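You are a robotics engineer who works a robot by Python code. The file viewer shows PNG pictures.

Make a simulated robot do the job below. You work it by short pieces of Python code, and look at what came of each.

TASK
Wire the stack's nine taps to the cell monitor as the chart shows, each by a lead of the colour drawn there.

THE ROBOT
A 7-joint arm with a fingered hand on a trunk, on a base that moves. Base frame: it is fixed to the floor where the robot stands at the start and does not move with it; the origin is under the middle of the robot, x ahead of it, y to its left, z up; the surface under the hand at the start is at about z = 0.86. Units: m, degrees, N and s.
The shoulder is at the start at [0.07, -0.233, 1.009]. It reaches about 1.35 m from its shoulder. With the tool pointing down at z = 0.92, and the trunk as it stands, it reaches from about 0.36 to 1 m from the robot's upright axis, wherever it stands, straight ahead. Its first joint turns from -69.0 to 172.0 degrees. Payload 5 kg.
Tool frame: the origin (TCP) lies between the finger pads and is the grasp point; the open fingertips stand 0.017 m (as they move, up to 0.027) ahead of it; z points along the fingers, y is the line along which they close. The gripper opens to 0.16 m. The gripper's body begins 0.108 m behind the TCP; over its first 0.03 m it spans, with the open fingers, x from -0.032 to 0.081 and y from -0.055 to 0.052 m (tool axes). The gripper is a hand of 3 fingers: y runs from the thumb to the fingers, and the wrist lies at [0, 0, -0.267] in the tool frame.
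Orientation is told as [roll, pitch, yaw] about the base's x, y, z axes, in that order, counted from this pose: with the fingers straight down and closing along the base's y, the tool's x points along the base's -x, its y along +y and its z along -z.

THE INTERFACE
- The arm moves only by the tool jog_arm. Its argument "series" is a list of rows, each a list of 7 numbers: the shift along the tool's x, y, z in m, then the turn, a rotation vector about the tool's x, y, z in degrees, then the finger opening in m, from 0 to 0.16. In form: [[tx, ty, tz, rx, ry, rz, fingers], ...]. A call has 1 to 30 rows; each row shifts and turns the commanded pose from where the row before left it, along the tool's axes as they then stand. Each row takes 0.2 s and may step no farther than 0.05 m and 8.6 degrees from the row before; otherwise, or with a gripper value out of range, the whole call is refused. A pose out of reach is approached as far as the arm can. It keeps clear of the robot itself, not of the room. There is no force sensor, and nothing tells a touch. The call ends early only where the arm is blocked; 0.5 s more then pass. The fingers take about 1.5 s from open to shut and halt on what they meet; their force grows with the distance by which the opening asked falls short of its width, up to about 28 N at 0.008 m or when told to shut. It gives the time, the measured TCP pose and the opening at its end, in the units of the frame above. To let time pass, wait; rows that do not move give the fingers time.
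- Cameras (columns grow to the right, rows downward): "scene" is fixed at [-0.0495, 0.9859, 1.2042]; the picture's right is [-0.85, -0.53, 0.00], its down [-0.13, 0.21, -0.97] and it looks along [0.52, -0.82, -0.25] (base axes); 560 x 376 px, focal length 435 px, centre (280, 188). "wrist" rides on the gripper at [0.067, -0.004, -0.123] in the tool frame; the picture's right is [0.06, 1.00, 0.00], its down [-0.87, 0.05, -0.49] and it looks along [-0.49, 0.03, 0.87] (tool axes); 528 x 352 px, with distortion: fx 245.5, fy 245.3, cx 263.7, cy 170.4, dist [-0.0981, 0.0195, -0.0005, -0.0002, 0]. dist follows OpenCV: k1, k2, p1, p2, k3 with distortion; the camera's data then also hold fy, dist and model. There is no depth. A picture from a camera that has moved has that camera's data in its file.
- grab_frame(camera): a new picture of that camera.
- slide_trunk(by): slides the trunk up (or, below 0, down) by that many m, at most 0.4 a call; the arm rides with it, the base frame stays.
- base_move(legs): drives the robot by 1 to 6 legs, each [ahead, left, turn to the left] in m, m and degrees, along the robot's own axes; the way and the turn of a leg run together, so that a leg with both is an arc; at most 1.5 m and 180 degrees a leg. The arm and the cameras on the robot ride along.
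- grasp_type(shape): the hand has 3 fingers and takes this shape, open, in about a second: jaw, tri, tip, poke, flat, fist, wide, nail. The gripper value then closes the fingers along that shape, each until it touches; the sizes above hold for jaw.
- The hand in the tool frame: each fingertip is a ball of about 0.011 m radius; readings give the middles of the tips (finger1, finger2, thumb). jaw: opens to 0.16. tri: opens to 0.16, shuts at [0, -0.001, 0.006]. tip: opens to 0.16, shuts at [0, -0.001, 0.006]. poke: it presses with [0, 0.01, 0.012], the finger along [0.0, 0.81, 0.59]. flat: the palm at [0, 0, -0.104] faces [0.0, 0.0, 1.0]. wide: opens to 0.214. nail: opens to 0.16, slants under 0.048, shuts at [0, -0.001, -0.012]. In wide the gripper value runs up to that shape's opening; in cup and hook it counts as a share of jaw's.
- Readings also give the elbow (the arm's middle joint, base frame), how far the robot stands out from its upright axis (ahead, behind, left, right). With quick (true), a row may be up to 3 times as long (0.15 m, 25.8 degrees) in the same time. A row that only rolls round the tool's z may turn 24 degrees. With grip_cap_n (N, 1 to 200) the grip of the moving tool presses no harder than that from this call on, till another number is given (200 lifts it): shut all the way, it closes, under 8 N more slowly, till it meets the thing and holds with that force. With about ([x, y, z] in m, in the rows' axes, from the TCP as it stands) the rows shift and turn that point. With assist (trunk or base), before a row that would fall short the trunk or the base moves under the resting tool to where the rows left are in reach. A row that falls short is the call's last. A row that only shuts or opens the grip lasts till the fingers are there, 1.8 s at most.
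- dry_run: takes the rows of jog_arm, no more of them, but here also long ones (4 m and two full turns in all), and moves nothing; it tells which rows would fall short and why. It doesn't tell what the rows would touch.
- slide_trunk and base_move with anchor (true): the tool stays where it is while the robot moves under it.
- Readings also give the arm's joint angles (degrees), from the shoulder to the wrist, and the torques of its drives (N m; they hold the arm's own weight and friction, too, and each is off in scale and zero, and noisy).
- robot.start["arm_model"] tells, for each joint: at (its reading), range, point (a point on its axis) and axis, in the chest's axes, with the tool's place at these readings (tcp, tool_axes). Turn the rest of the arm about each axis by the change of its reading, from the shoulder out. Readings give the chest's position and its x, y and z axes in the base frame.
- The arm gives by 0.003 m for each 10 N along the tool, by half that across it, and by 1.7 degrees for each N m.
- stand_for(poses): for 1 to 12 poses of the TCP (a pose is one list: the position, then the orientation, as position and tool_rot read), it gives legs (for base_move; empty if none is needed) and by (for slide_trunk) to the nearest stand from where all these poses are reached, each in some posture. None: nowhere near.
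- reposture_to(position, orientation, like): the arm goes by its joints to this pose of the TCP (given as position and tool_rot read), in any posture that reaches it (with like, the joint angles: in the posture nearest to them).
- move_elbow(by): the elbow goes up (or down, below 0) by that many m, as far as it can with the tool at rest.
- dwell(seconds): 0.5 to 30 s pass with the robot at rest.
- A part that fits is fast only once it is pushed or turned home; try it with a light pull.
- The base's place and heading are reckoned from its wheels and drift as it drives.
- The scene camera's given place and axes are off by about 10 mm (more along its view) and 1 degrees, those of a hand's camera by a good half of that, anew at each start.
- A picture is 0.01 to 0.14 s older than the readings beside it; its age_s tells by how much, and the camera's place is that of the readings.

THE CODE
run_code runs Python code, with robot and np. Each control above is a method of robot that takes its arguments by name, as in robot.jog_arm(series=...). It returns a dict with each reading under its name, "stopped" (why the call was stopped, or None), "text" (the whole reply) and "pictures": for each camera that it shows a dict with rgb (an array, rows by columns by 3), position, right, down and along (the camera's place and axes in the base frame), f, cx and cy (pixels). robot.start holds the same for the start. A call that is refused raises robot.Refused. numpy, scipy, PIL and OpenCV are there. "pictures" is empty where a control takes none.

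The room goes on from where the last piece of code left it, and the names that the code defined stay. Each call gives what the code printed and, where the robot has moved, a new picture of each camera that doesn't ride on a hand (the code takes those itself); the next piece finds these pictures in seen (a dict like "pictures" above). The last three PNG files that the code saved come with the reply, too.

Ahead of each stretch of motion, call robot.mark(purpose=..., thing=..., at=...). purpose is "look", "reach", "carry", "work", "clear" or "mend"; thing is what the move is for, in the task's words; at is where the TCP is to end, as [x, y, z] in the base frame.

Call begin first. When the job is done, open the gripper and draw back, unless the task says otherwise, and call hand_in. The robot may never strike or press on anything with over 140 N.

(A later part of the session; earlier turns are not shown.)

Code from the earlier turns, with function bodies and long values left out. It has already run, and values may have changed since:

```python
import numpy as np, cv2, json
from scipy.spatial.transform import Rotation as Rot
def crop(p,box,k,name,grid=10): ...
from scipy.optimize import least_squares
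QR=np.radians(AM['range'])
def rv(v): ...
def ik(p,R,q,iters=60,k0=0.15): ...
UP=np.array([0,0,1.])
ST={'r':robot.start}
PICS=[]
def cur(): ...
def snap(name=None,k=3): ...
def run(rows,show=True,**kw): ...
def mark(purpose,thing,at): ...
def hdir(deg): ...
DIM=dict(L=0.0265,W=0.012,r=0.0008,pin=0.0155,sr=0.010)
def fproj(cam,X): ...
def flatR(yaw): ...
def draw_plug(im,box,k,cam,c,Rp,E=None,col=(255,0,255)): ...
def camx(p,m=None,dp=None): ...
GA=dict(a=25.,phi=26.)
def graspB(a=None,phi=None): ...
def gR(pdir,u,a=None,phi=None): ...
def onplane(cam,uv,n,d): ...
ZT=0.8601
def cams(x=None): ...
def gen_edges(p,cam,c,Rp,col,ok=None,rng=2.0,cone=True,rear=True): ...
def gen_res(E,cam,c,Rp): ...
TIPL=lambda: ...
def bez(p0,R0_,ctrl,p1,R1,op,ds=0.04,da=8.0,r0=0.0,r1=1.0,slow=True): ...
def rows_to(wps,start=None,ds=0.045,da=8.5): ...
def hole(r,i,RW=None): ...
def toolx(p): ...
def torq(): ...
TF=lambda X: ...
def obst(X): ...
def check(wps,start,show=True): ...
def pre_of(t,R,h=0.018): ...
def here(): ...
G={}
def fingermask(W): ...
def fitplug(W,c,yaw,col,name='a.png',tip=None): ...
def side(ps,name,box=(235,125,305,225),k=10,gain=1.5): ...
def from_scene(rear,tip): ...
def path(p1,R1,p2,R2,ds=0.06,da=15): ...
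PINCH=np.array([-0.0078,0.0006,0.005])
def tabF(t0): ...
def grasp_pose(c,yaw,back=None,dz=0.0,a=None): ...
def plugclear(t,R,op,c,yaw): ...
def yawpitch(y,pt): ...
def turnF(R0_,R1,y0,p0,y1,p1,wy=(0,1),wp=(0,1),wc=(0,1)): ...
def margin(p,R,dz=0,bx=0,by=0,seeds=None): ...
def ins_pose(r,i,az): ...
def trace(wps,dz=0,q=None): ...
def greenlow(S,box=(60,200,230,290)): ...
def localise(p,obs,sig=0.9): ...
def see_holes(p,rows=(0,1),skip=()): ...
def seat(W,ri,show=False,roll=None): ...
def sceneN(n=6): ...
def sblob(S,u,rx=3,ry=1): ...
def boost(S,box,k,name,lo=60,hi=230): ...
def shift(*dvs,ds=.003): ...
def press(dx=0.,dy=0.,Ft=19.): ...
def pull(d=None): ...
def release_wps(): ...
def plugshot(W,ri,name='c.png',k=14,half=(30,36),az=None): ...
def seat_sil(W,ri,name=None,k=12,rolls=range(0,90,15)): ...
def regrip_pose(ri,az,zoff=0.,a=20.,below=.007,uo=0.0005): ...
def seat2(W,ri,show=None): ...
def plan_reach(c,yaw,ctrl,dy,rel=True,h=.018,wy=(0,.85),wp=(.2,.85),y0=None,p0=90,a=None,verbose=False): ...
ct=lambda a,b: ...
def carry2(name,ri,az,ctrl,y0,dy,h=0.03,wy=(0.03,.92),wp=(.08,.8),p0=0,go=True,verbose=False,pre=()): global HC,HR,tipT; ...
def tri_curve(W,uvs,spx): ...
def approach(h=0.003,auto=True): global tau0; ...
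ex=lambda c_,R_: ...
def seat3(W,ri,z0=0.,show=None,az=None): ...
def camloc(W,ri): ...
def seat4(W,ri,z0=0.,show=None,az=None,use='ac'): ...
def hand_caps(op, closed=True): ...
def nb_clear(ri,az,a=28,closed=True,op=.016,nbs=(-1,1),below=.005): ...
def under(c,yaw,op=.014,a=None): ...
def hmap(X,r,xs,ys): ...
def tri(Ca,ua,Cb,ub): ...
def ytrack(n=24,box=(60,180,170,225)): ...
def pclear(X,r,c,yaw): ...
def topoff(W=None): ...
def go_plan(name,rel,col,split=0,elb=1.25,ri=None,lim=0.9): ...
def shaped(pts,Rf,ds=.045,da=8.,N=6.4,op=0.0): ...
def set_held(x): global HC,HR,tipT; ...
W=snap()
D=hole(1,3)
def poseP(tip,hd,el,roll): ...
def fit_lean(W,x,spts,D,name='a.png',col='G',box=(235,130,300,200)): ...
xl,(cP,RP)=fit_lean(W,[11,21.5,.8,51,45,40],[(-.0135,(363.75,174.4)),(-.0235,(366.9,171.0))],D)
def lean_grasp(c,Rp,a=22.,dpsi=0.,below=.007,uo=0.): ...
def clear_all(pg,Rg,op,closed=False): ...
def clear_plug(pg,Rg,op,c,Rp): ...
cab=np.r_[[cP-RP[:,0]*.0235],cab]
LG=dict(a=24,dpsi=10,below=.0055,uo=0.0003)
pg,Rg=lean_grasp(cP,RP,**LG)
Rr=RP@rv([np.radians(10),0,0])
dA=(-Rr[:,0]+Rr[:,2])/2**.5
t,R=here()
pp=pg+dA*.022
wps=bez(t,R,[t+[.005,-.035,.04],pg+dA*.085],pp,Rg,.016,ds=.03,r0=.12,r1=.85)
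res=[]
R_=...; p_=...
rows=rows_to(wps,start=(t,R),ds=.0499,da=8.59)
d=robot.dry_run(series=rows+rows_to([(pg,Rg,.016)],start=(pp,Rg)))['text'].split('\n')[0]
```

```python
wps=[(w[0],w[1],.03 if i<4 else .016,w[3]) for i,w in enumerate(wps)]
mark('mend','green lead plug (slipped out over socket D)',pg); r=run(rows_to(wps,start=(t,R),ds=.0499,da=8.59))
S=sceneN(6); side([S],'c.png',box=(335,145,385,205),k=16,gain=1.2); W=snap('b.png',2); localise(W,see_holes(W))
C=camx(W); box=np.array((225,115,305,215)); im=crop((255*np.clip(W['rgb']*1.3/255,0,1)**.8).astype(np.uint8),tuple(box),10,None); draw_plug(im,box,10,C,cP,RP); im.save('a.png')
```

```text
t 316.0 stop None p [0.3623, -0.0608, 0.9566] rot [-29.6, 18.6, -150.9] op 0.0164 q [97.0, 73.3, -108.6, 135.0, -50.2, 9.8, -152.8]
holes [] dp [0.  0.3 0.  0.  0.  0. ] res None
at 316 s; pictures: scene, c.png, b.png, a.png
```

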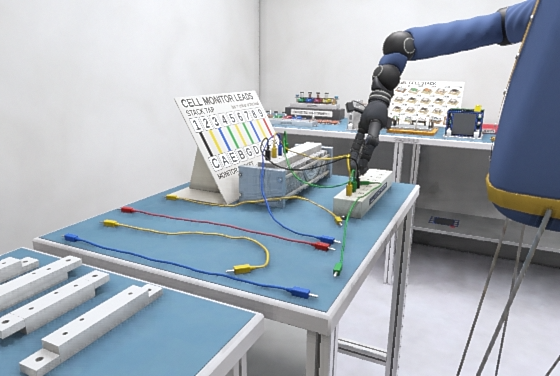

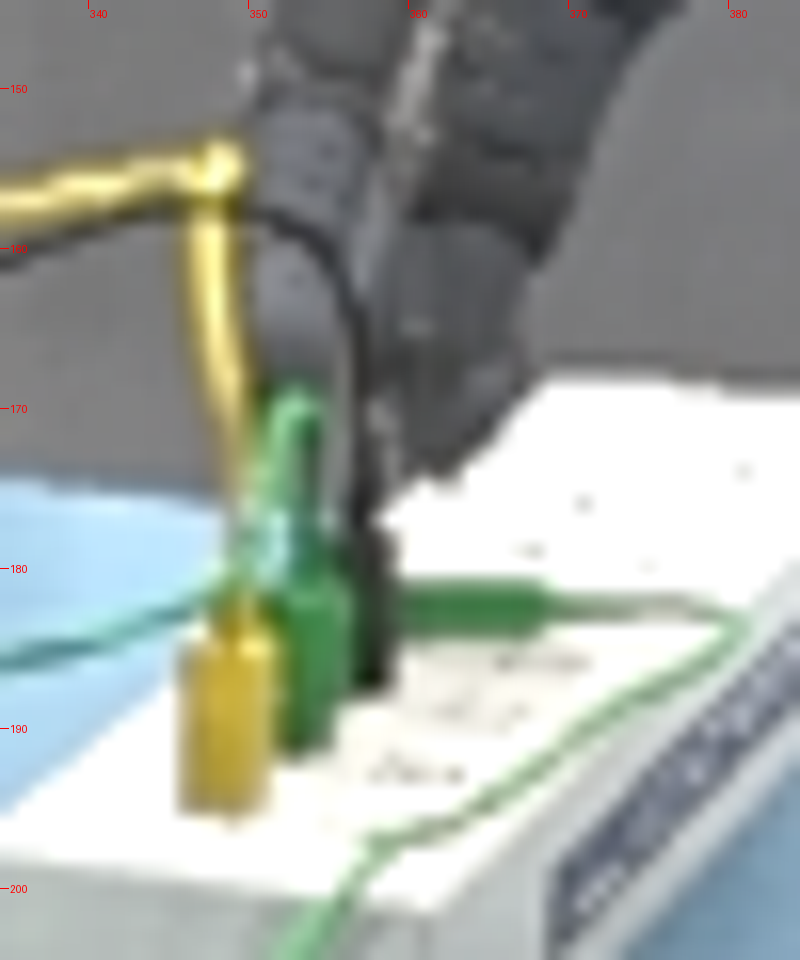

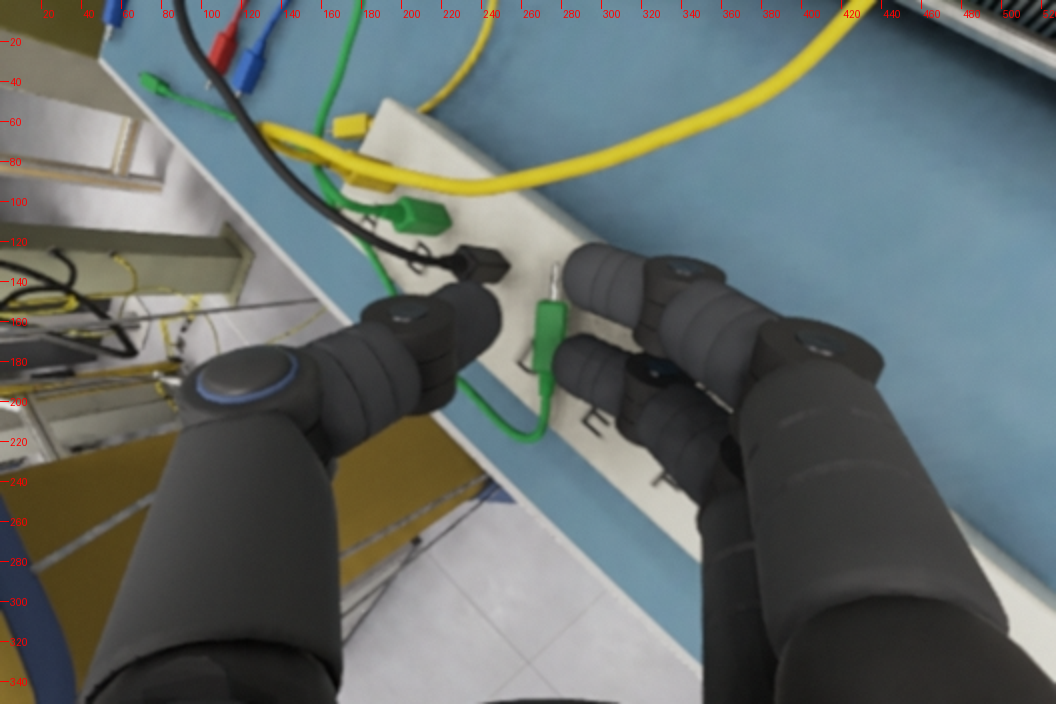

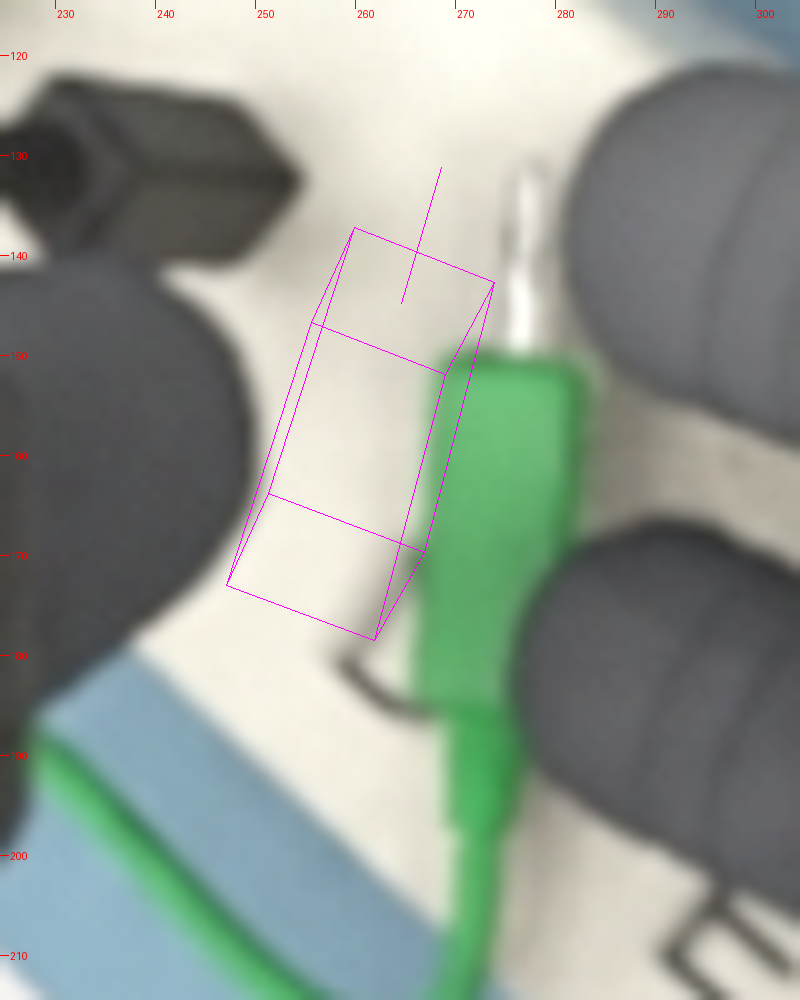

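```python
B=graspB()
for p in PICS:
    t_,R_=p['tcp']
    if t_[2]<.885 and p['op']<.0125:
        T=np.array(p['tips']); Z=(t_+T@R_.T)[:,2]-ZT; nx=PICS[p['id']+1]; T2=np.array(nx['tips'])
        print(p['id'],t_[:2].round(2),'h f1,f2,th',(Z*1e3).round(1),'gap',(np.linalg.norm(T[1]-T[2])*1e3).round(1),'next gap',(np.linalg.norm(T2[1]-T2[2])*1e3).round(1),'tilt',np.degrees(np.arcsin(-R_[2,2])).round(1))
print()
for p in PICS[60:]:
    if p['op']<.0125: T=np.array(p['tips']); print(p['id'],round(np.linalg.norm(T[1]-T[2])*1e3,1),end=' | ')
```

```text
7 [0.27 0.43] h f1,f2,th [31.5 10.6 14.1] gap 29.4 next gap 29.8 tilt 25.0
22 [0.78 0.38] h f1,f2,th [31.7 11.3 13.2] gap 29.3 next gap 27.3 tilt 24.8
37 [0.59 0.39] h f1,f2,th [31.2 10.5 14.5] gap 27.9 next gap 30.2 tilt 24.7
51 [0.75 0.3 ] h f1,f2,th [31.6 11.9 13.7] gap 33.4 next gap 30.3 tilt 28.0
65 [0.36 0.38] h f1,f2,th [31.6 12.3 14.7] gap 28.4 next gap 28.7 tilt 27.9
92 [0.52 0.41] h f1,f2,th [31.5 10.9 15.9] gap 28.9 next gap 29.5 tilt 27.6
120 [0.4  0.38] h f1,f2,th [31.3 10.5 13.9] gap 27.7 next gap 29.4 tilt 27.6
133 [0.31 0.34] h f1,f2,th [31.4 11.6 14.9] gap 28.0 next gap 29.0 tilt 27.7
146 [0.73 0.34] h f1,f2,th [31.8 11.5 13.2] gap 29.4 next gap 28.8 tilt 27.8
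147 [0.78 0.35] h f1,f2,th [30.1 10.7 14. ] gap 28.8 next gap 38.0 tilt 27.9
151 [0.77 0.27] h f1,f2,th [30.2 10.5 14.6] gap 28.5 next gap 29.4 tilt 27.7

65 28.4 | 66 28.7 | 67 27.4 | 68 27.9 | 69 27.9 | 70 27.9 | 71 27.9 | 72 27.9 | 73 27.9 | 73 27.9 | 75 27.9 | 76 27.5 | 77 28.5 | 78 28.5 | 79 21.1 | 83 29.5 | 84 27.9 | 85 27.9 | 86 28.1 | 92 28.9 | 93 29.5 | 94 28.6 | 95 28.6 | 96 28.6 | 97 28.6 | 98 28.6 | 99 28.6 | 100 28.6 | 100 28.6 | 102 28.0 | 103 27.0 | 104 27.0 | 105 23.4 | 106 23.4 | 109 29.5 | 110 28.6 | 111 28.6 | 112 28.6 | 113 28.6 | 114 28.7 | 120 27.7 | 121 29.4 | 122 29.4 | 123 28.8 | 124 29.3 | 125 29.3 | 126 29.2 | 127 29.2 | 128 29.6 | 129 28.0 | 130 17.3 | 133 28.0 | 134 29.0 | 135 28.1 | 136 28.2 | 137 28.2 | 138 27.5 | 139 27.5 | 140 27.5 | 141 27.5 | 142 27.5 | 146 29.4 | 147 28.8 | 151 28.5 | 152 29.4 | 153 29.4 | 154 26.4 | 155 26.9 | 156 27.3 | 157 19.0 | 158 19.0 | def fitplug(W,c,yaw,col,name='a.png',tip=None):
at 316 s; pictures: none, as the robot has not moved
```

```python
ZT0=ZT; ZM=hole(1,3)[2]; GA.update(a=30,phi=32); G['dzo']=.0025
def down(a=None,behind=0.,side_=0.):
    dz=.0045+G['dzo']; G['t0']=torq(); pg,Rg=grasp_pose(G['c'],G['yaw'],dz=dz,a=a); F_=flatR(G['yaw']); pg=pg+F_[:,1]*side_
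    via=[(pg-F_[:,0]*behind+[0,0,.001],Rg,.014,0.008)] if behind else []
    run(rows_to(via+[(pg,Rg,.014,0.008 if not behind else .004)],start=here()),False); W=snap(); fitplug(W,G['c'],G['yaw'],G['col'],'a.png')
    pg,Rg=grasp_pose(G['c'],G['yaw'],dz=dz,a=a); t,R=toolx(W); print('err (p,s,u)',((t-pg)@flatR(G['yaw'])*1e3).round(1),'F',tabF(G['t0']))
def close(a=None,dz=-0.003):
    t,R=here(); P=lambda d:grasp_pose(G['c'],G['yaw'],dz=d,a=a); o=G['dzo']
    r=run(rows_to([(*P(.0025+o),.014),(*P(.001+o),.014),(*P(dz/2),0.0),(*P(dz),0.0),(*P(dz),0.0)],start=(t,R)),False); W=snap(); G['Wc']=W; t,R=toolx(W); T=np.array(r['fingertips'])
    G['hc'],G['hR']=R.T@(G['c']-t),R.T@flatR(G['yaw']); print('closed',r['opening'],np.ravel(T),'gap',(np.linalg.norm(T[1]-T[2])*1e3).round(1),'F',tabF(G['t0']),'h f1 f2 th',(((t+T@R.T)[:,2]-ZT)*1e3).round(1),'unmoved plug (p,s,u)',(G['hc']@graspB()*1e3).round(1))
ZT=ZM; W=PICS[-1]
a_,b_=onplane(camx(W),[(273.5,186),(277.3,131)],UP,ZT+.0057); yw=np.degrees(np.arctan2(*(b_-a_)[1::-1])); print(np.linalg.norm(b_-a_))
G['col']='G'; fitplug(W,b_-hdir(yw)*.0295,yw,'G','a.png'); print(TF(G['c'][None]))
pg,Rg=grasp_pose(G['c'],G['yaw'],dz=.003); ZT=ZT0
cab=np.array(onplane(camx(W),[(271,205),(268,216),(259,218),(245,208),(229,190)],UP,ZM+.003)); print(TF(cab).round(3))
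print(clear_all(pg,Rg,.014),margin(pg,Rg),margin(pg,Rg,dz=.1)); t,R=here(); print('turn',np.degrees(Rot.from_matrix(R.T@Rg).magnitude()))
wps=bez(t,R,[t+[0,0,.02]],pre_of(pg,Rg,.018),Rg,.014); check(wps+[(pg,Rg,.014)],(t,R)); trace(wps); print(robot.dry_run(series=rows_to(wps+[(pg,Rg,.014)],start=(t,R),ds=.0499,da=8.59))['text'].split('\n')[0])
```

```text
0.04327045885969463
plug [ 0.3473 -0.0556  0.9108] 36.3 43 rms 0.76 tip None
[[-0.2255  0.1118  0.9108]]
[[-0.254  0.126  0.908]
 [-0.263  0.13   0.908]
 [-0.27   0.125  0.908]
 [-0.273  0.109  0.908]
 [-0.271  0.088  0.908]]
{'mon': -4.3, 'C': 17.5, 'cable': -4.3} (-58, [28, 85, -81, 144, 17, -29, 109], np.float64(1.26)) (5, [18, 78, -81, 139, 24, -24, 101], np.float64(1.28))
turn 65.76761432919318
{'stack': (0.095, 'f1P'), 'mon': (-0.004, 'th'), 'chart': (0.255, 'f1P'), 'table': (0.049, 'thP')} ik 0.4344 [  57.   85. -114.  144.   24.  -27. -172.]
[ 0.36 -0.06  0.96] [  96.   74. -107.  136.  -50.    7. -155.] el [ 0.11 -0.61  1.33] 0.0
[ 0.36 -0.06  0.96] [  94.   76. -105.  139.  -49.    1. -159.] el [ 0.09 -0.62  1.32] 0.0
[ 0.35 -0.06  0.96] [  92.   78. -104.  143.  -47.   -6. -164.] el [ 0.07 -0.62  1.32] 0.0
[ 0.35 -0.06  0.96] [  88.   80. -103.  144.  -44.  -13. -171.] el [ 0.05 -0.63  1.31] 0.0172
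[ 0.34 -0.06  0.96] [  84.   82. -102.  144.  -39.  -19. -172.] el [ 0.03 -0.63  1.3 ] 0.0705
[ 0.34 -0.06  0.95] [  78.   85. -103.  144.  -29.  -25. -172.] el [-0.   -0.64  1.3 ] 0.1406
[ 0.34 -0.06  0.95] [  72.   88. -105.  144.  -15.  -29. -172.] el [-0.03 -0.64  1.3 ] 0.225
[ 0.33 -0.06  0.95] [  66.   89. -110.  144.    3.  -30. -172.] el [-0.05 -0.64  1.29] 0.317
[ 0.33 -0.06  0.94] [  60.   88. -114.  144.   20.  -28. -172.] el [-0.04 -0.64  1.28] 0.4017
[ 0.33 -0.06  0.94] [  57.   87. -115.  144.   26.  -26. -172.] el [-0.04 -0.64  1.27] 0.4344
would fall short: row 4, 5, 6, 7, 8, 9, 10, 11 (row 4: joint 4 at its end (1 is at the shoulder); short by 0.003 m and 3.0 degrees; the last pose is in reach with the trunk moved by 0.05 m; with assist the robot looks for a place from which the rows are in reach)
at 316 s; pictures: scene, a.png
```

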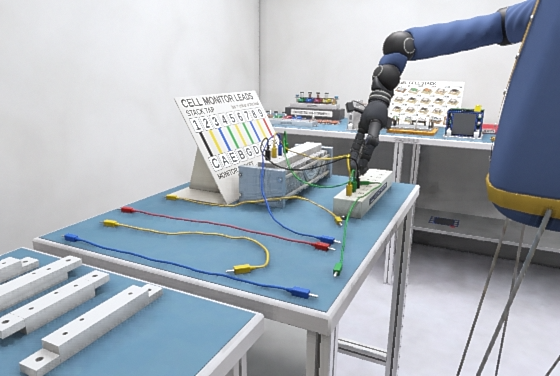

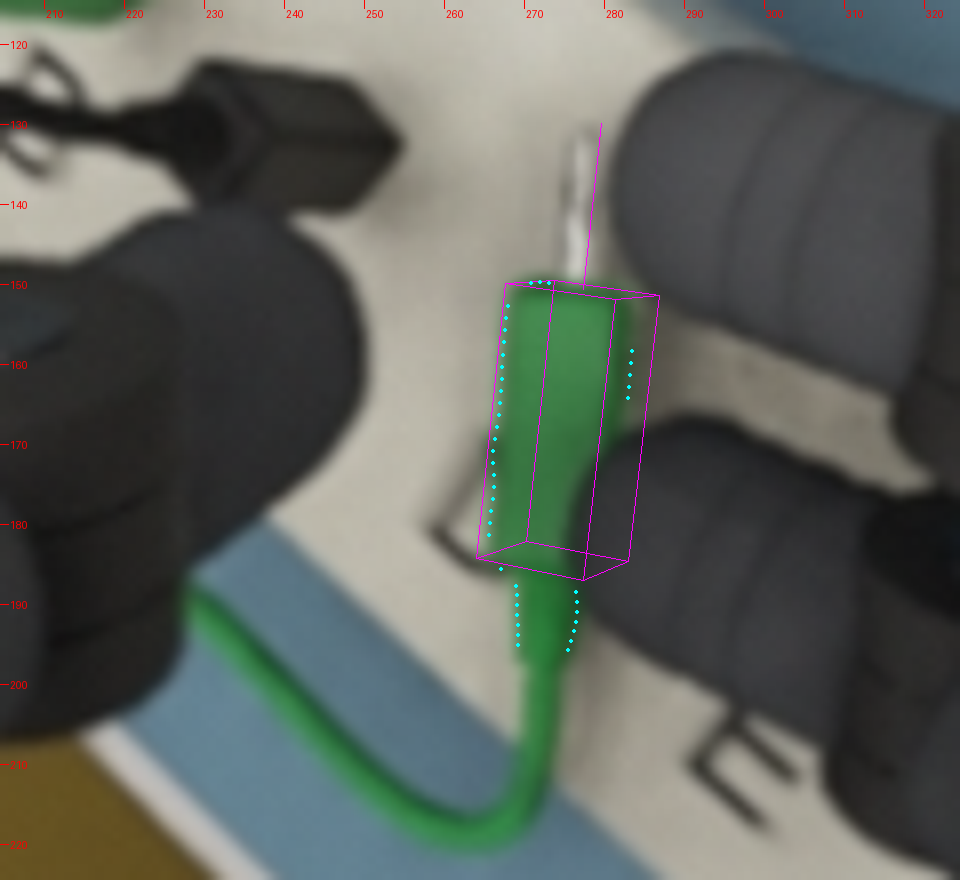

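```python
print(np.degrees(QR).round())
def margin2(p,R,dz=0,bx=0,by=0):
    r=ST['r']; Cc=np.array(r['chest position'])+[bx,by,dz]; q0=np.radians(r['joint angles']); best=None
    for d1 in (0,-25,20):
        q=q0.copy(); q[0]+=np.radians(d1); q,e=ik(p-Cc,R,q,120); m=np.degrees(np.minimum(q-QR[:,0],QR[:,1]-q)).min()-e*1000
        if best is None or m>best[0]: best=(round(m),np.degrees(q).round().astype(int).tolist())
    return best
ZT=ZM
for a in (30,38,45,52):
    for dy in (0,-15):
        pg,Rg=grasp_pose(G['c'],G['yaw']+dy,dz=0.,a=a); print(a,dy,[margin2(pg,Rg,dz) for dz in (.1,.2)],margin2(pg,Rg,0,-.15,-.1))
ZT=ZT0
```

```text
[[ -66.  170.]
 [ -23.  147.]
 [-147.  147.]
 [   2.  144.]
 [ -84.   84.]
 [-115.  115.]
 [-172.  172.]]
30 0 [(-451, [49, 77, -116, 139, 32, -25, -172]), (-428, [72, 60, -147, 127, 52, -18, -172])] (-294, [93, 57, -139, 137, 22, -41, -172])
30 -15 [(-523, [32, 69, -106, 142, 54, -37, -172]), (-486, [56, 53, -145, 130, 75, -35, -172])] (-321, [98, 42, -147, 139, 48, -60, -172])
38 0 [(-405, [45, 78, -104, 141, 16, -33, -172]), (-401, [77, 61, -147, 130, 41, -26, -172])] (-201, [95, 57, -131, 137, -2, -43, -172])
38 -15 [(-470, [24, 71, -88, 144, 36, -49, -172]), (-446, [68, 53, -147, 132, 65, -42, -172])] (-103, [95, 49, -132, 140, -7, -62, -172])
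45 0 [(-340, [48, 78, -98, 142, -1, -40, -172]), (-361, [83, 60, -147, 132, 29, -33, -172])] (-121, [94, 56, -121, 137, -23, -41, -172])
45 -15 [(-370, [18, 72, -71, 144, 9, -56, -172]), (-373, [78, 54, -147, 135, 46, -48, -172])] (4, [76, 51, -96, 139, -53, -56, -168])
52 0 [(-250, [44, 75, -84, 143, -24, -43, -172]), (-303, [88, 58, -147, 134, 16, -38, -172])] (-59, [91, 54, -110, 135, -42, -36, -172])
52 -15 [(-183, [21, 68, -59, 144, -35, -59, -172]), (-277, [85, 53, -147, 136, 26, -53, -172])] (7, [86, 47, -103, 137, -61, -47, -155])
at 316 s; pictures: none, as the robot has not moved
```

```python
S=sceneN(6); crop(S,(305,215,375,290),12,'a.png',grid=5)
W=PICS[-1]; C=camx(W); print(np.array(onplane(C,[(81.5,44.5),(70,37)],UP,ZT+.0057)).round(3))
```

```text
[[0.232 0.338 0.866]
 [0.221 0.381 0.866]]
at 316 s; pictures: a.png
```

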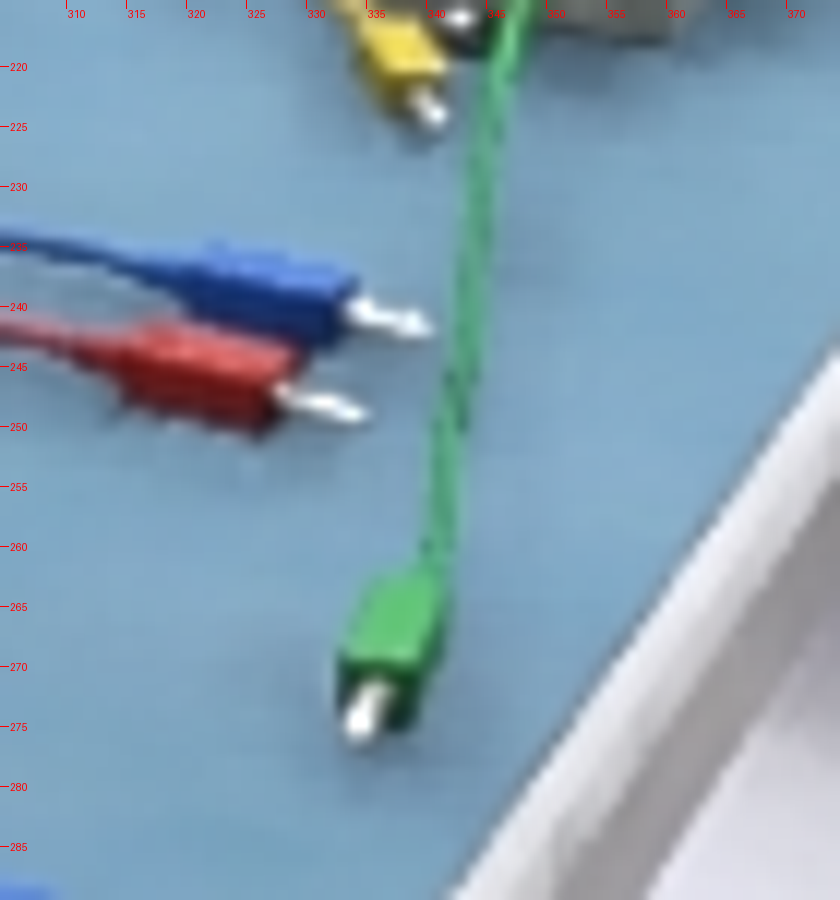

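```python
cGn,yGn=from_scene((338.2,264.8),(334.3,275.3)); print(cGn,yGn)
cB1,yB1=from_scene((321,237.3),(340.5,241.8)); cRn,yRn=from_scene((315.5,244.3),(335.3,249)); print(cB1,yB1,cRn,yRn)
X,r_=under(cGn,yGn); print('Rn',pclear(X,r_,cRn,yRn),'B1n',pclear(X,r_,cB1,yB1))
plan_reach(cGn,yGn,lambda a,b:[a+[.07,-.03,.17],b+[.16,-.12,.28]],-1,rel=False,y0=0,p0=90,wy=(.06,.93),wp=(.3,.93),verbose=True)
```

```text
len 0.0419
[0.226  0.3566 0.8663] 106.13971629577813
len 0.0435
len 0.0425
[0.3002 0.2461 0.8663] -179.52801363161657 [0.293  0.2845 0.8663] -179.03746409185047
Rn 39.4 B1n 47.9
{'stack': (0.09, 'f1P'), 'mon': (0.042, 'f2'), 'chart': (0.254, 'f1P'), 'table': (0.004, 'thP')} ik 0.0301 [ 56.  36. -91. 130. -33.  -8. 113.]
0 37 would fall short: row 8, 9, 10, 11, 12, 13, 14, 15, 16, 17, 18, 19, 20, 21 (row 8: joint 4 at its end (1 is at the shoulder); short by 0.009 m and 4.0 degrees; another posture of the arm reaches the last pose; with assist the robot looks for a place from which the rows are in reach)
[ 0.37 -0.06  0.98] [  98.   72. -106.  134.  -54.   12. -151.] el [ 0.12 -0.6   1.34] 0.0
[ 0.38 -0.06  1.  ] [  99.   71. -103.  134.  -57.   13. -144.] el [ 0.13 -0.6   1.35] 0.0
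[ 0.38 -0.06  1.02] [  99.   71. -101.  136.  -58.   10. -133.] el [ 0.13 -0.6   1.35] 0.0
[ 0.39 -0.05  1.03] [ 100.   70.  -99.  138.  -59.    8. -122.] el [ 0.14 -0.6   1.36] 0.0
[ 0.39 -0.04  1.05] [ 101.   69.  -97.  140.  -61.    5. -111.] el [ 0.15 -0.59  1.36] 0.0
[ 0.39 -0.03  1.06] [102.  66. -96. 141. -62.   3. -99.] el [ 0.17 -0.58  1.37] 0.0
[ 0.39 -0.01  1.07] [104.  63. -95. 143. -64.   0. -87.] el [ 0.19 -0.57  1.39] 0.0
[0.39 0.   1.08] [105.  60. -95. 144. -66.  -2. -74.] el [ 0.22 -0.55  1.4 ] 0.0024
[0.39 0.02 1.08] [107.  56. -95. 144. -68.  -3. -61.] el [ 0.25 -0.53  1.42] 0.0143
[0.39 0.03 1.09] [109.  52. -96. 144. -70.  -5. -47.] el [ 0.27 -0.5   1.44] 0.0237
[0.39 0.05 1.09] [113.  44. -99. 144. -73.  -6. -33.] el [ 0.31 -0.44  1.49] 0.03
[0.38 0.06 1.09] [ 117.   36. -102.  144.  -75.   -5.  -19.] el [ 0.34 -0.38  1.53] 0.0242
[0.38 0.08 1.09] [ 121.   28. -105.  144.  -75.   -2.   -7.] el [ 0.36 -0.32  1.58] 0.0077
[0.37 0.09 1.09] [ 124.   22. -107.  142.  -75.    2.    3.] el [ 0.37 -0.26  1.61] 0.0
[0.37 0.11 1.09] [ 126.   17. -109.  139.  -74.    7.   11.] el [ 0.37 -0.21  1.63] 0.0
[0.36 0.12 1.09] [ 127.   12. -111.  136.  -73.   13.   17.] el [ 0.37 -0.17  1.65] 0.0
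[0.36 0.14 1.09] [ 127.    9. -112.  132.  -72.   18.   23.] el [ 0.37 -0.13  1.65] 0.0
[0.35 0.15 1.08] [ 127.    6. -113.  129.  -71.   23.   28.] el [ 0.38 -0.11  1.65] 0.0
[0.35 0.16 1.08] [ 126.    4. -114.  126.  -71.   28.   33.] el [ 0.38 -0.09  1.64] 0.0
[0.34 0.18 1.07] [ 125.    3. -115.  122.  -70.   33.   39.] el [ 0.39 -0.08  1.63] 0.0
[0.34 0.19 1.06] [ 123.    3. -115.  120.  -69.   36.   44.] el [ 0.4  -0.08  1.62] 0.0
[0.33 0.2  1.06] [ 121.    3. -115.  118.  -68.   40.   50.] el [ 0.41 -0.08  1.6 ] 0.0
[0.32 0.21 1.05] [ 119.    4. -115.  116.  -67.   42.   56.] el [ 0.42 -0.09  1.58] 0.0
[0.32 0.22 1.04] [ 116.    6. -114.  115.  -65.   43.   62.] el [ 0.43 -0.11  1.56] 0.0
[0.31 0.23 1.03] [ 113.    9. -112.  114.  -63.   44.   69.] el [ 0.44 -0.13  1.53] 0.0
[0.31 0.24 1.03] [ 109.   11. -111.  114.  -61.   43.   77.] el [ 0.45 -0.16  1.5 ] 0.0
[0.3  0.25 1.02] [ 105.   14. -109.  115.  -59.   41.   84.] el [ 0.45 -0.19  1.46] 0.0
[0.29 0.26 1.01] [ 101.   18. -106.  116.  -56.   39.   91.] el [ 0.46 -0.22  1.42] 0.0
[0.29 0.27 1.  ] [  97.   21. -104.  118.  -54.   35.   98.] el [ 0.45 -0.25  1.38] 0.0
[0.28 0.28 0.99] [  93.   24. -102.  120.  -51.   30.  104.] el [ 0.44 -0.28  1.35] 0.0
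[0.27 0.29 0.98] [  89.   28. -100.  123.  -48.   25.  109.] el [ 0.43 -0.31  1.31] 0.0
[0.27 0.3  0.97] [ 85.  31. -98. 125. -45.  19. 114.] el [ 0.42 -0.33  1.27] 0.0
[0.26 0.3  0.96] [ 80.  33. -97. 128. -42.  13. 117.] el [ 0.4  -0.36  1.23] 0.0
[0.25 0.31 0.95] [ 74.  36. -96. 130. -38.   6. 119.] el [ 0.38 -0.38  1.19] 0.0
[0.25 0.32 0.93] [ 68.  38. -95. 132. -33.  -1. 119.] el [ 0.35 -0.4   1.15] 0.0
[0.23 0.33 0.91] [ 63.  38. -95. 132. -30.  -6. 117.] el [ 0.33 -0.4   1.11] 0.0
[0.22 0.34 0.89] [ 61.  37. -95. 132. -30.  -7. 115.] el [ 0.33 -0.39  1.09] 0.0
at 316 s; pictures: scene
```

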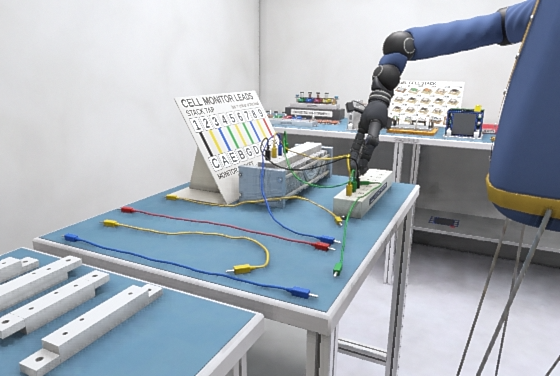

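```python
plan_reach(cGn,yGn,lambda a,b:[a+[.11,-.02,.18],b+[.25,-.10,.30]],-1,rel=False,y0=0,p0=90,wy=(.05,.93),wp=(.3,.93))
pre,wps,pg,_,_=G['plan']; print([ (w[0].round(2).tolist()) for w in wps[-8:]])
```

```text
{'stack': (0.087, 'f1P'), 'mon': (0.041, 'f2'), 'chart': (0.234, 'j6'), 'table': (0.004, 'thP')} ik 0.0 [ 56.  36. -90. 130. -34.  -8. 113.]
0 37 every row is in reach
[[0.3, 0.29, 0.99], [0.29, 0.3, 0.98], [0.28, 0.3, 0.97], [0.27, 0.31, 0.96], [0.26, 0.32, 0.94], [0.25, 0.32, 0.93], [0.23, 0.33, 0.91], [0.22, 0.34, 0.89]]
at 316 s; pictures: scene
```

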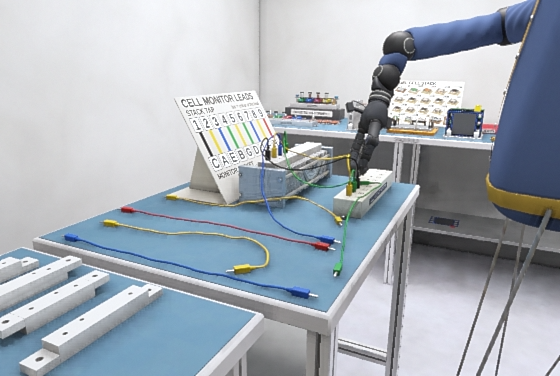

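```python
plan_reach(cGn,yGn,lambda a,b:[a+[-.005,-.01,.13],a+[.22,.05,.17],b+[.17,-.07,.24]],-1,rel=False,y0=0,p0=90,wy=(.07,.93),wp=(.3,.93))
pre,wps,pg,_,_=G['plan']; t,R=here()
if 'every row' in robot.dry_run(series=rows_to(wps,start=(t,R),ds=.0499,da=8.59)[:30])['text']:
    W=go_plan('green lead, other plug',None,'G',split=4,elb=1.29)
```

```text
{'stack': (0.096, 'f1P'), 'mon': (0.044, 'f2'), 'chart': (0.233, 'j6'), 'table': (0.004, 'thP')} ik 0.0 [ 56.  36. -90. 130. -34.  -8. 113.]
0 37 every row is in reach
t 323.2 stop None p [0.3026, 0.2865, 0.9895] rot [25.6, 36.0, 6.4] op 0.014 q [92.8, 24.3, -101.0, 118.2, -52.2, 31.2, 102.5]
t 324.3 stop None p [0.2743, 0.3052, 0.9598] rot [33.8, 41.3, -11.5] op 0.014 q [80.8, 33.2, -98.2, 126.8, -40.2, 12.9, 117.2]
elbow [0.4012, -0.3519, 1.2454]
t 325.2 stop None p [0.2748, 0.3058, 0.9584] rot [33.9, 41.4, -11.5] op 0.014 q [85.5, 32.6, -104.4, 126.9, -34.6, 13.5, 118.0]
elbow [0.4087, -0.3482, 1.2831]
t 327.1 stop None p [0.2234, 0.3403, 0.8964] rot [42.8, 47.3, -22.2] op 0.014 q [70.6, 35.5, -106.8, 131.9, -20.4, -6.8, 116.3]
elbow [0.3658, -0.3716, 1.1598]
plug [0.2256 0.356  0.8663] 104.5 53 rms 0.26 tip None
at 327 s; pictures: scene, a.png, b.png
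```

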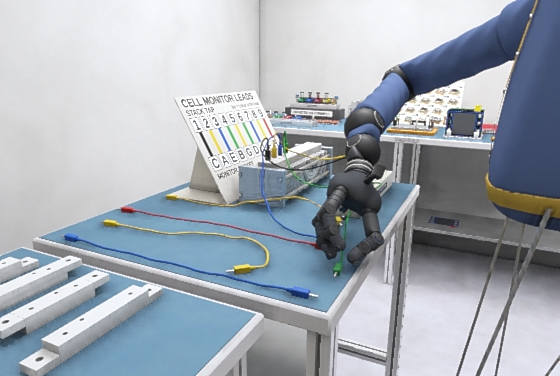

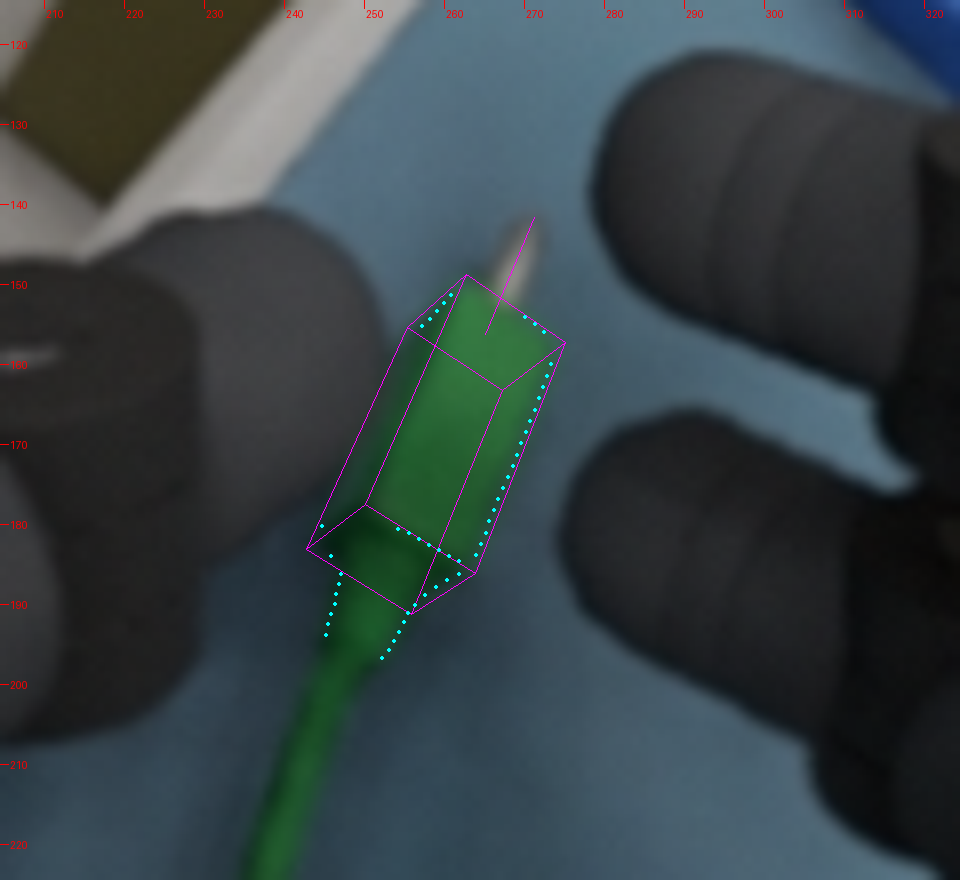

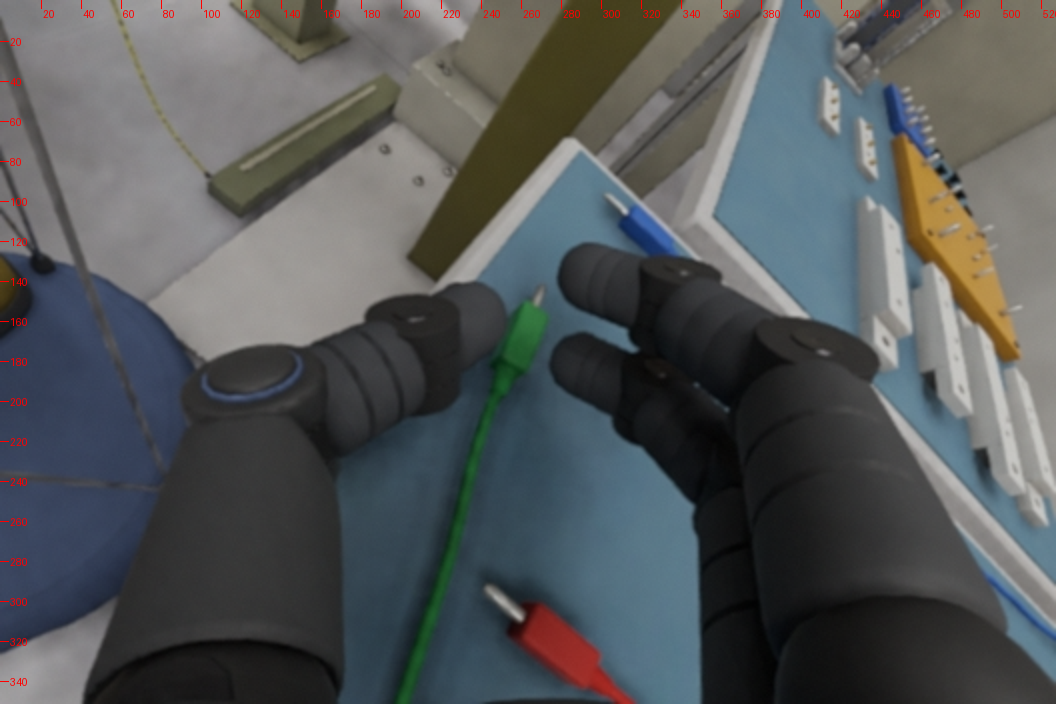

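```python
import inspect
W=snap('a.png',2); S=sceneN(4); crop(S,(140,150,440,340),5,'b.png',grid=20)
print(PINCH,DIM)
```

```text
[-0.0078  0.0006  0.005 ] {'L': 0.027, 'W': 0.0114, 'r': 0.0013, 'pin': 0.016, 'sr': 0.01}
at 327 s; pictures: a.png, b.png
```

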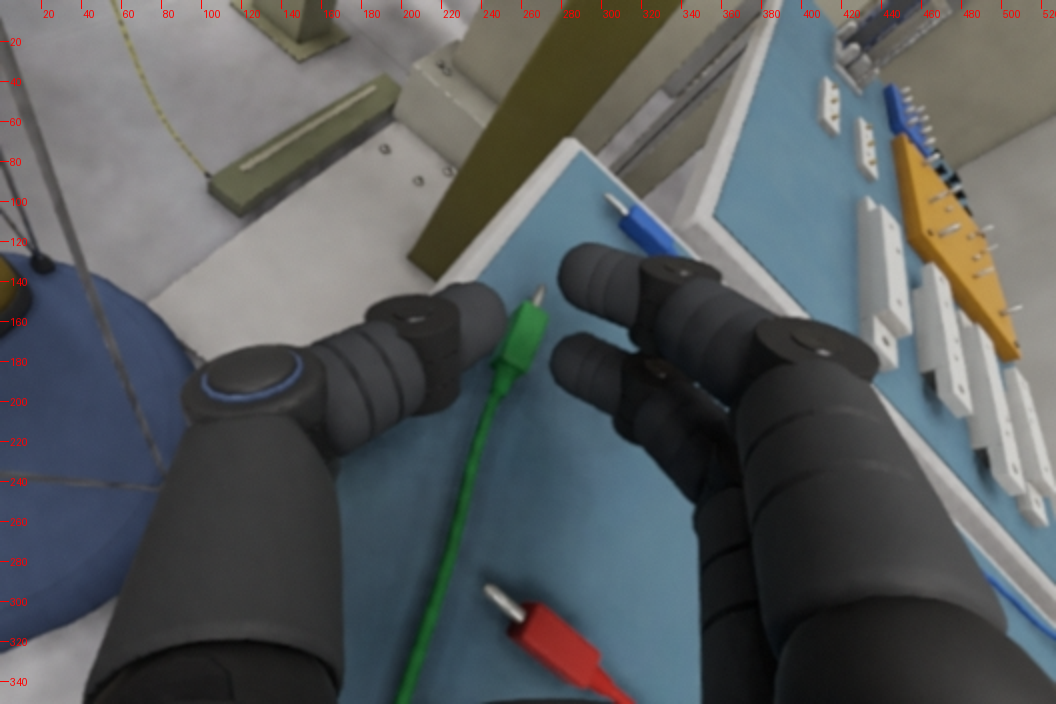

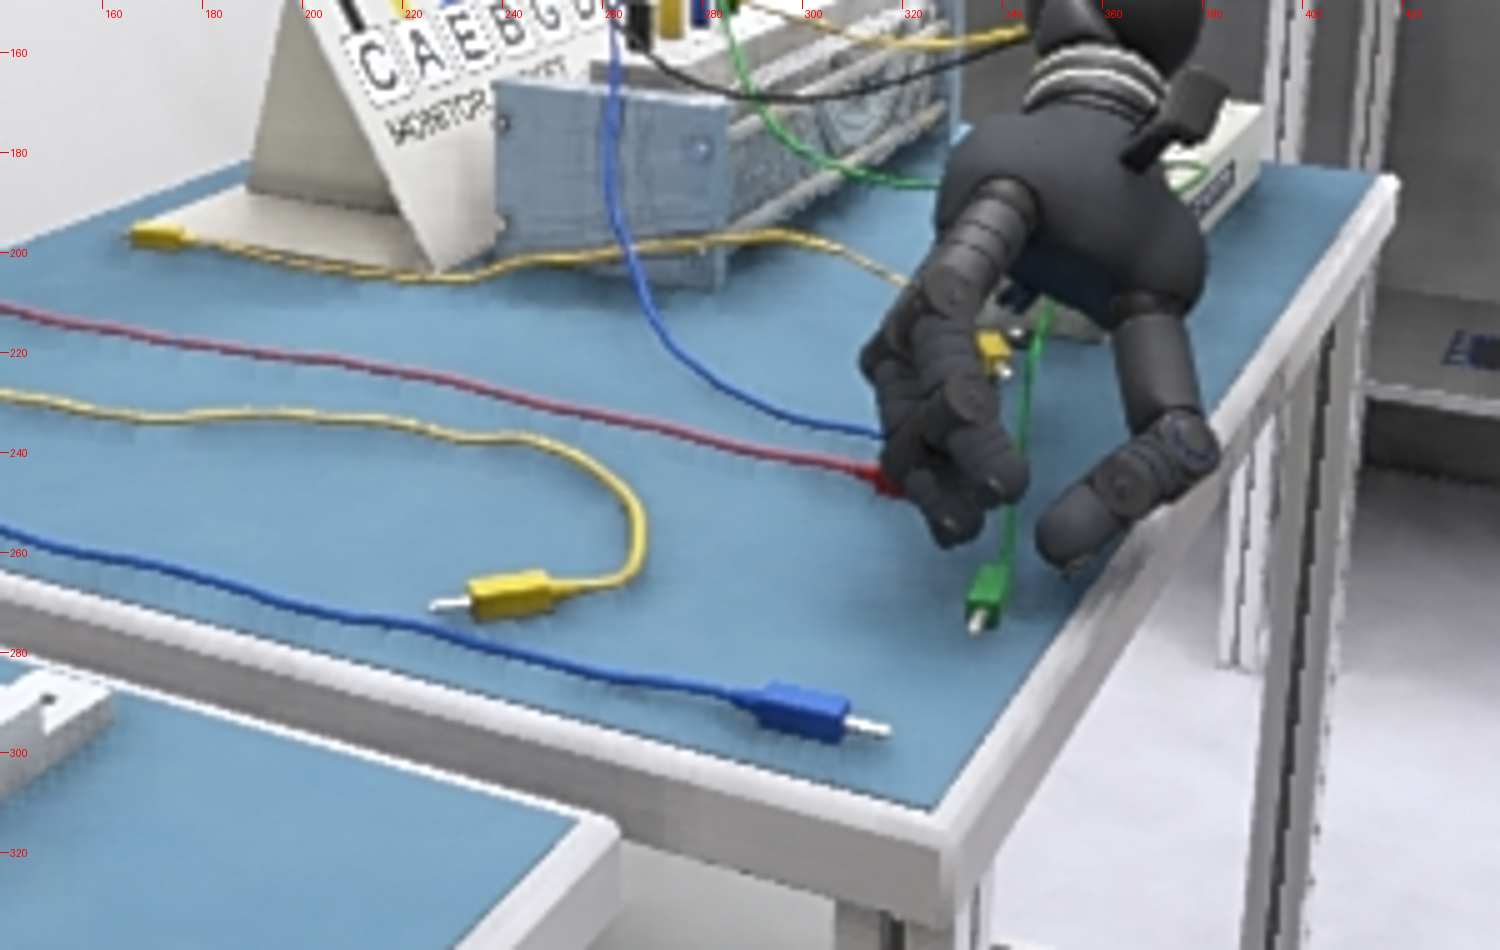

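```python
mark('reach','green lead',grasp_pose(G['c'],G['yaw'])[0]); down()
t,R=here(); T=np.array(ST['r']['fingertips']); print(((t+T@R.T)[:,2]-ZT)*1e3)
```

```text
plug [0.2273 0.3572 0.8663] 104.1 59 rms 0.37 tip [273.8087 137.8396]
err (p,s,u) [-1.4  1.4  1.5] F 0.3
[40.7152 17.8069 13.2707]
at 328 s; pictures: scene, a.png
```

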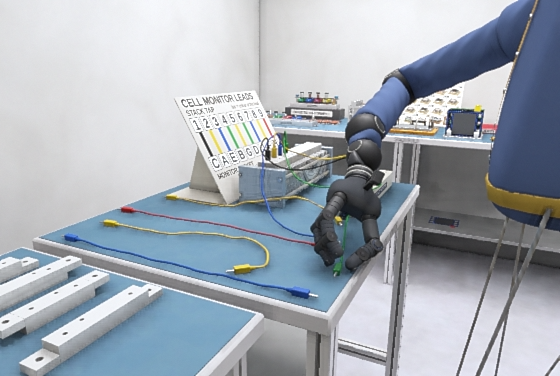

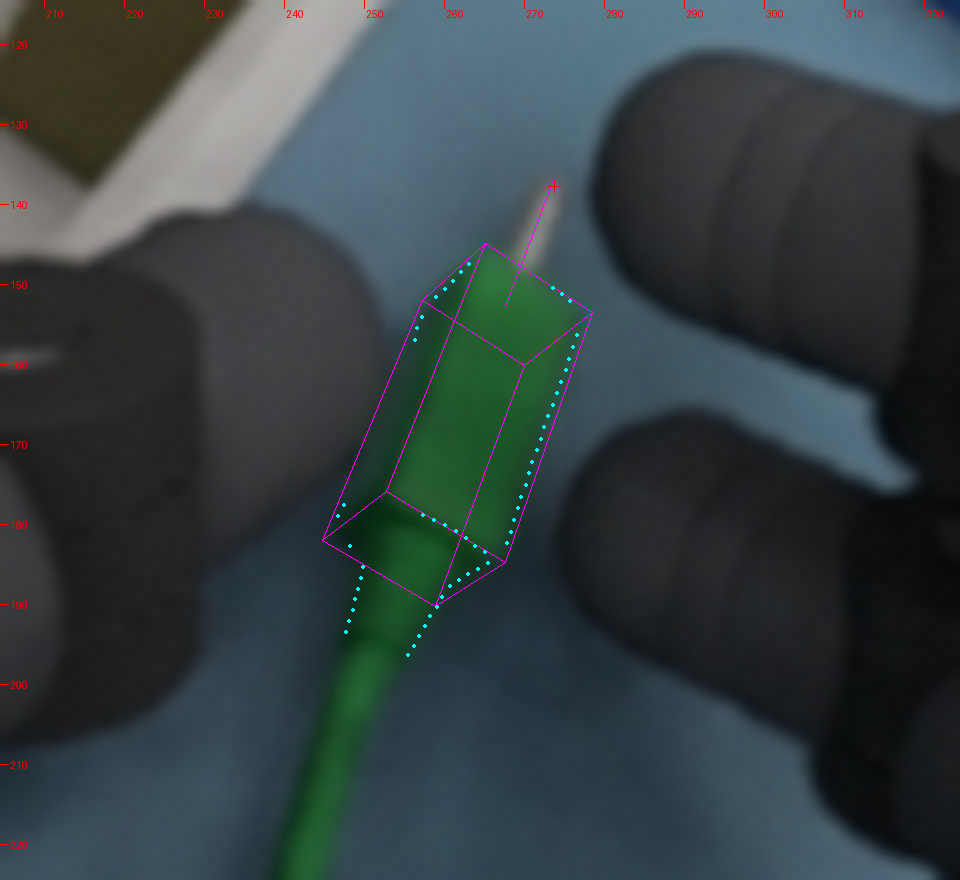

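```python
S2=sceneN(4); side([S,S2],'b.png',box=(315,240,365,285),k=12,gain=1.2)
print(here()[0], cur()[0], PICS[-1].get('dp'), PICS[-2].get('dp'),ST['r']['fingertips'])
print(fproj(cams(),G['c']+flatR(G['yaw'])@TIPL()), fproj(cams(),G['c']))
W0=PICS[-2]; c0,y0=G['c'].copy(),G['yaw']; fitplug(W0,c0,y0,'G','c.png'); G['c'],G['yaw']=c0,y0; G['W']=PICS[-1]
```

```text
[0.2242 0.345  0.8852] [0.2243 0.3441 0.8852] None None [[0.0149, 0.0173, 0.0055], [-0.0148, 0.0171, 0.0073], [-0.0004, -0.0188, 0.005]]
[[332.7465 275.3015]] [[336.1845 267.8836]]
plug [0.2256 0.356  0.8663] 104.5 53 rms 0.25 tip None
at 328 s; pictures: b.png, c.png
```

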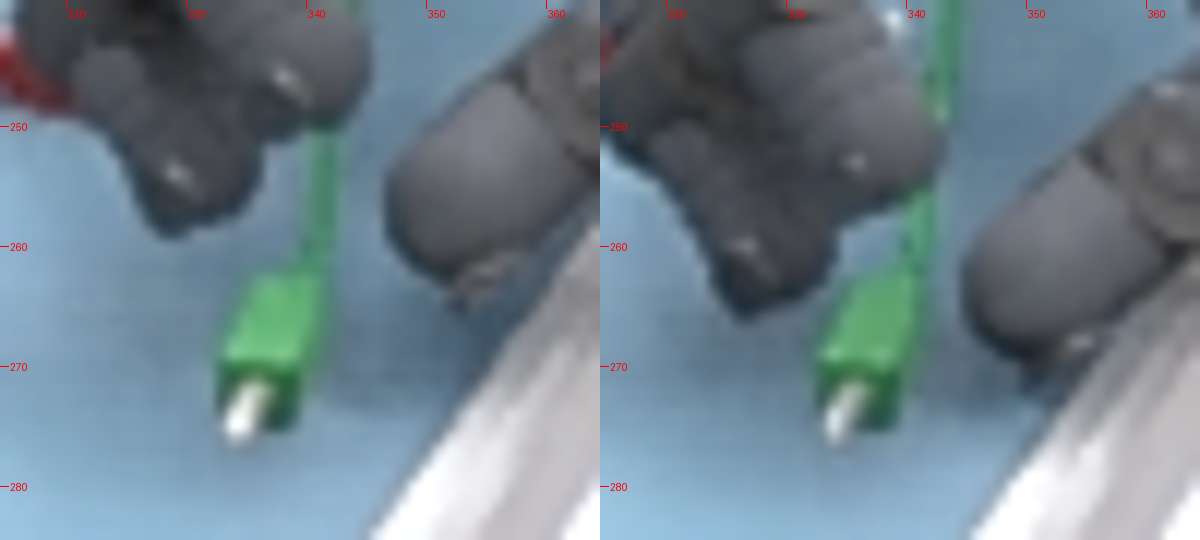

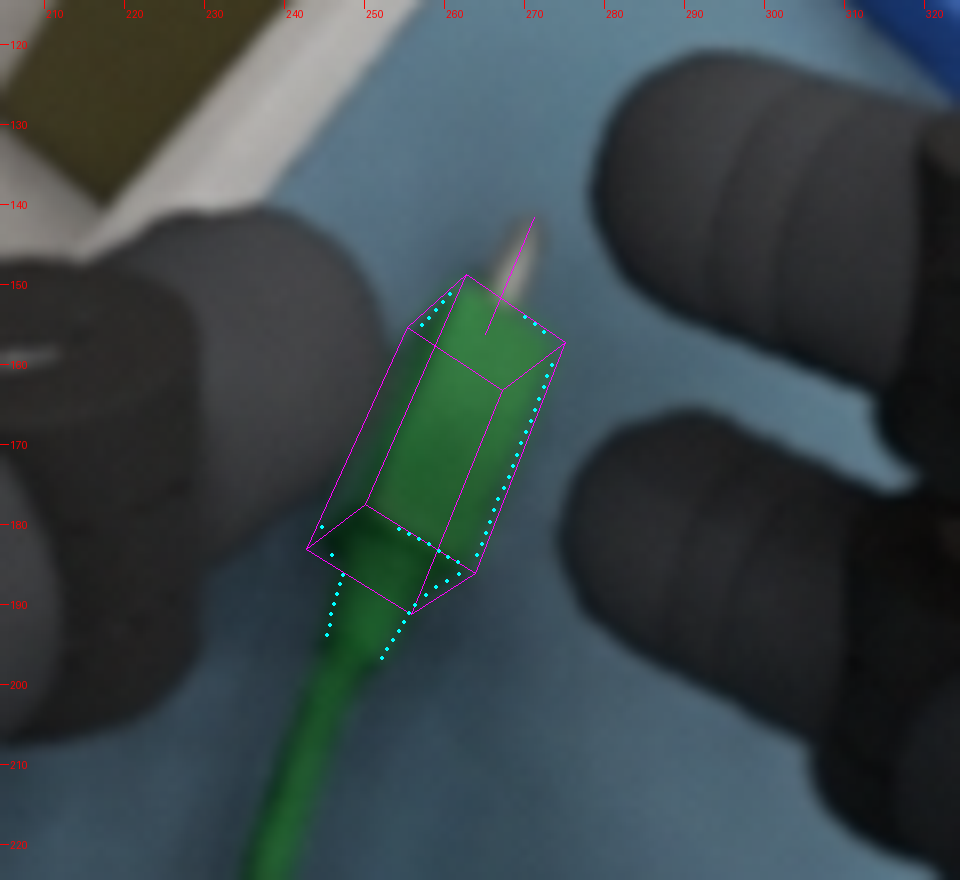

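```python
close(); W=G['Wc']; crop(W,(205,115,325,225),8,'a.png'); S3=sceneN(3); side([S2,S3],'b.png',box=(315,240,365,285),k=12,gain=1.2)
```

```text
closed 0.0043 [ 0.0148  0.0028  0.0028 -0.0155  0.0148  0.0057 -0.0002 -0.0088  0.0019] gap 28.4 F 21.5 h f1 f2 th [28.5 10.3 12.6] unmoved plug (p,s,u) [  8.2  -8.2 -12.1]
at 329 s; pictures: scene, a.png, b.png
```

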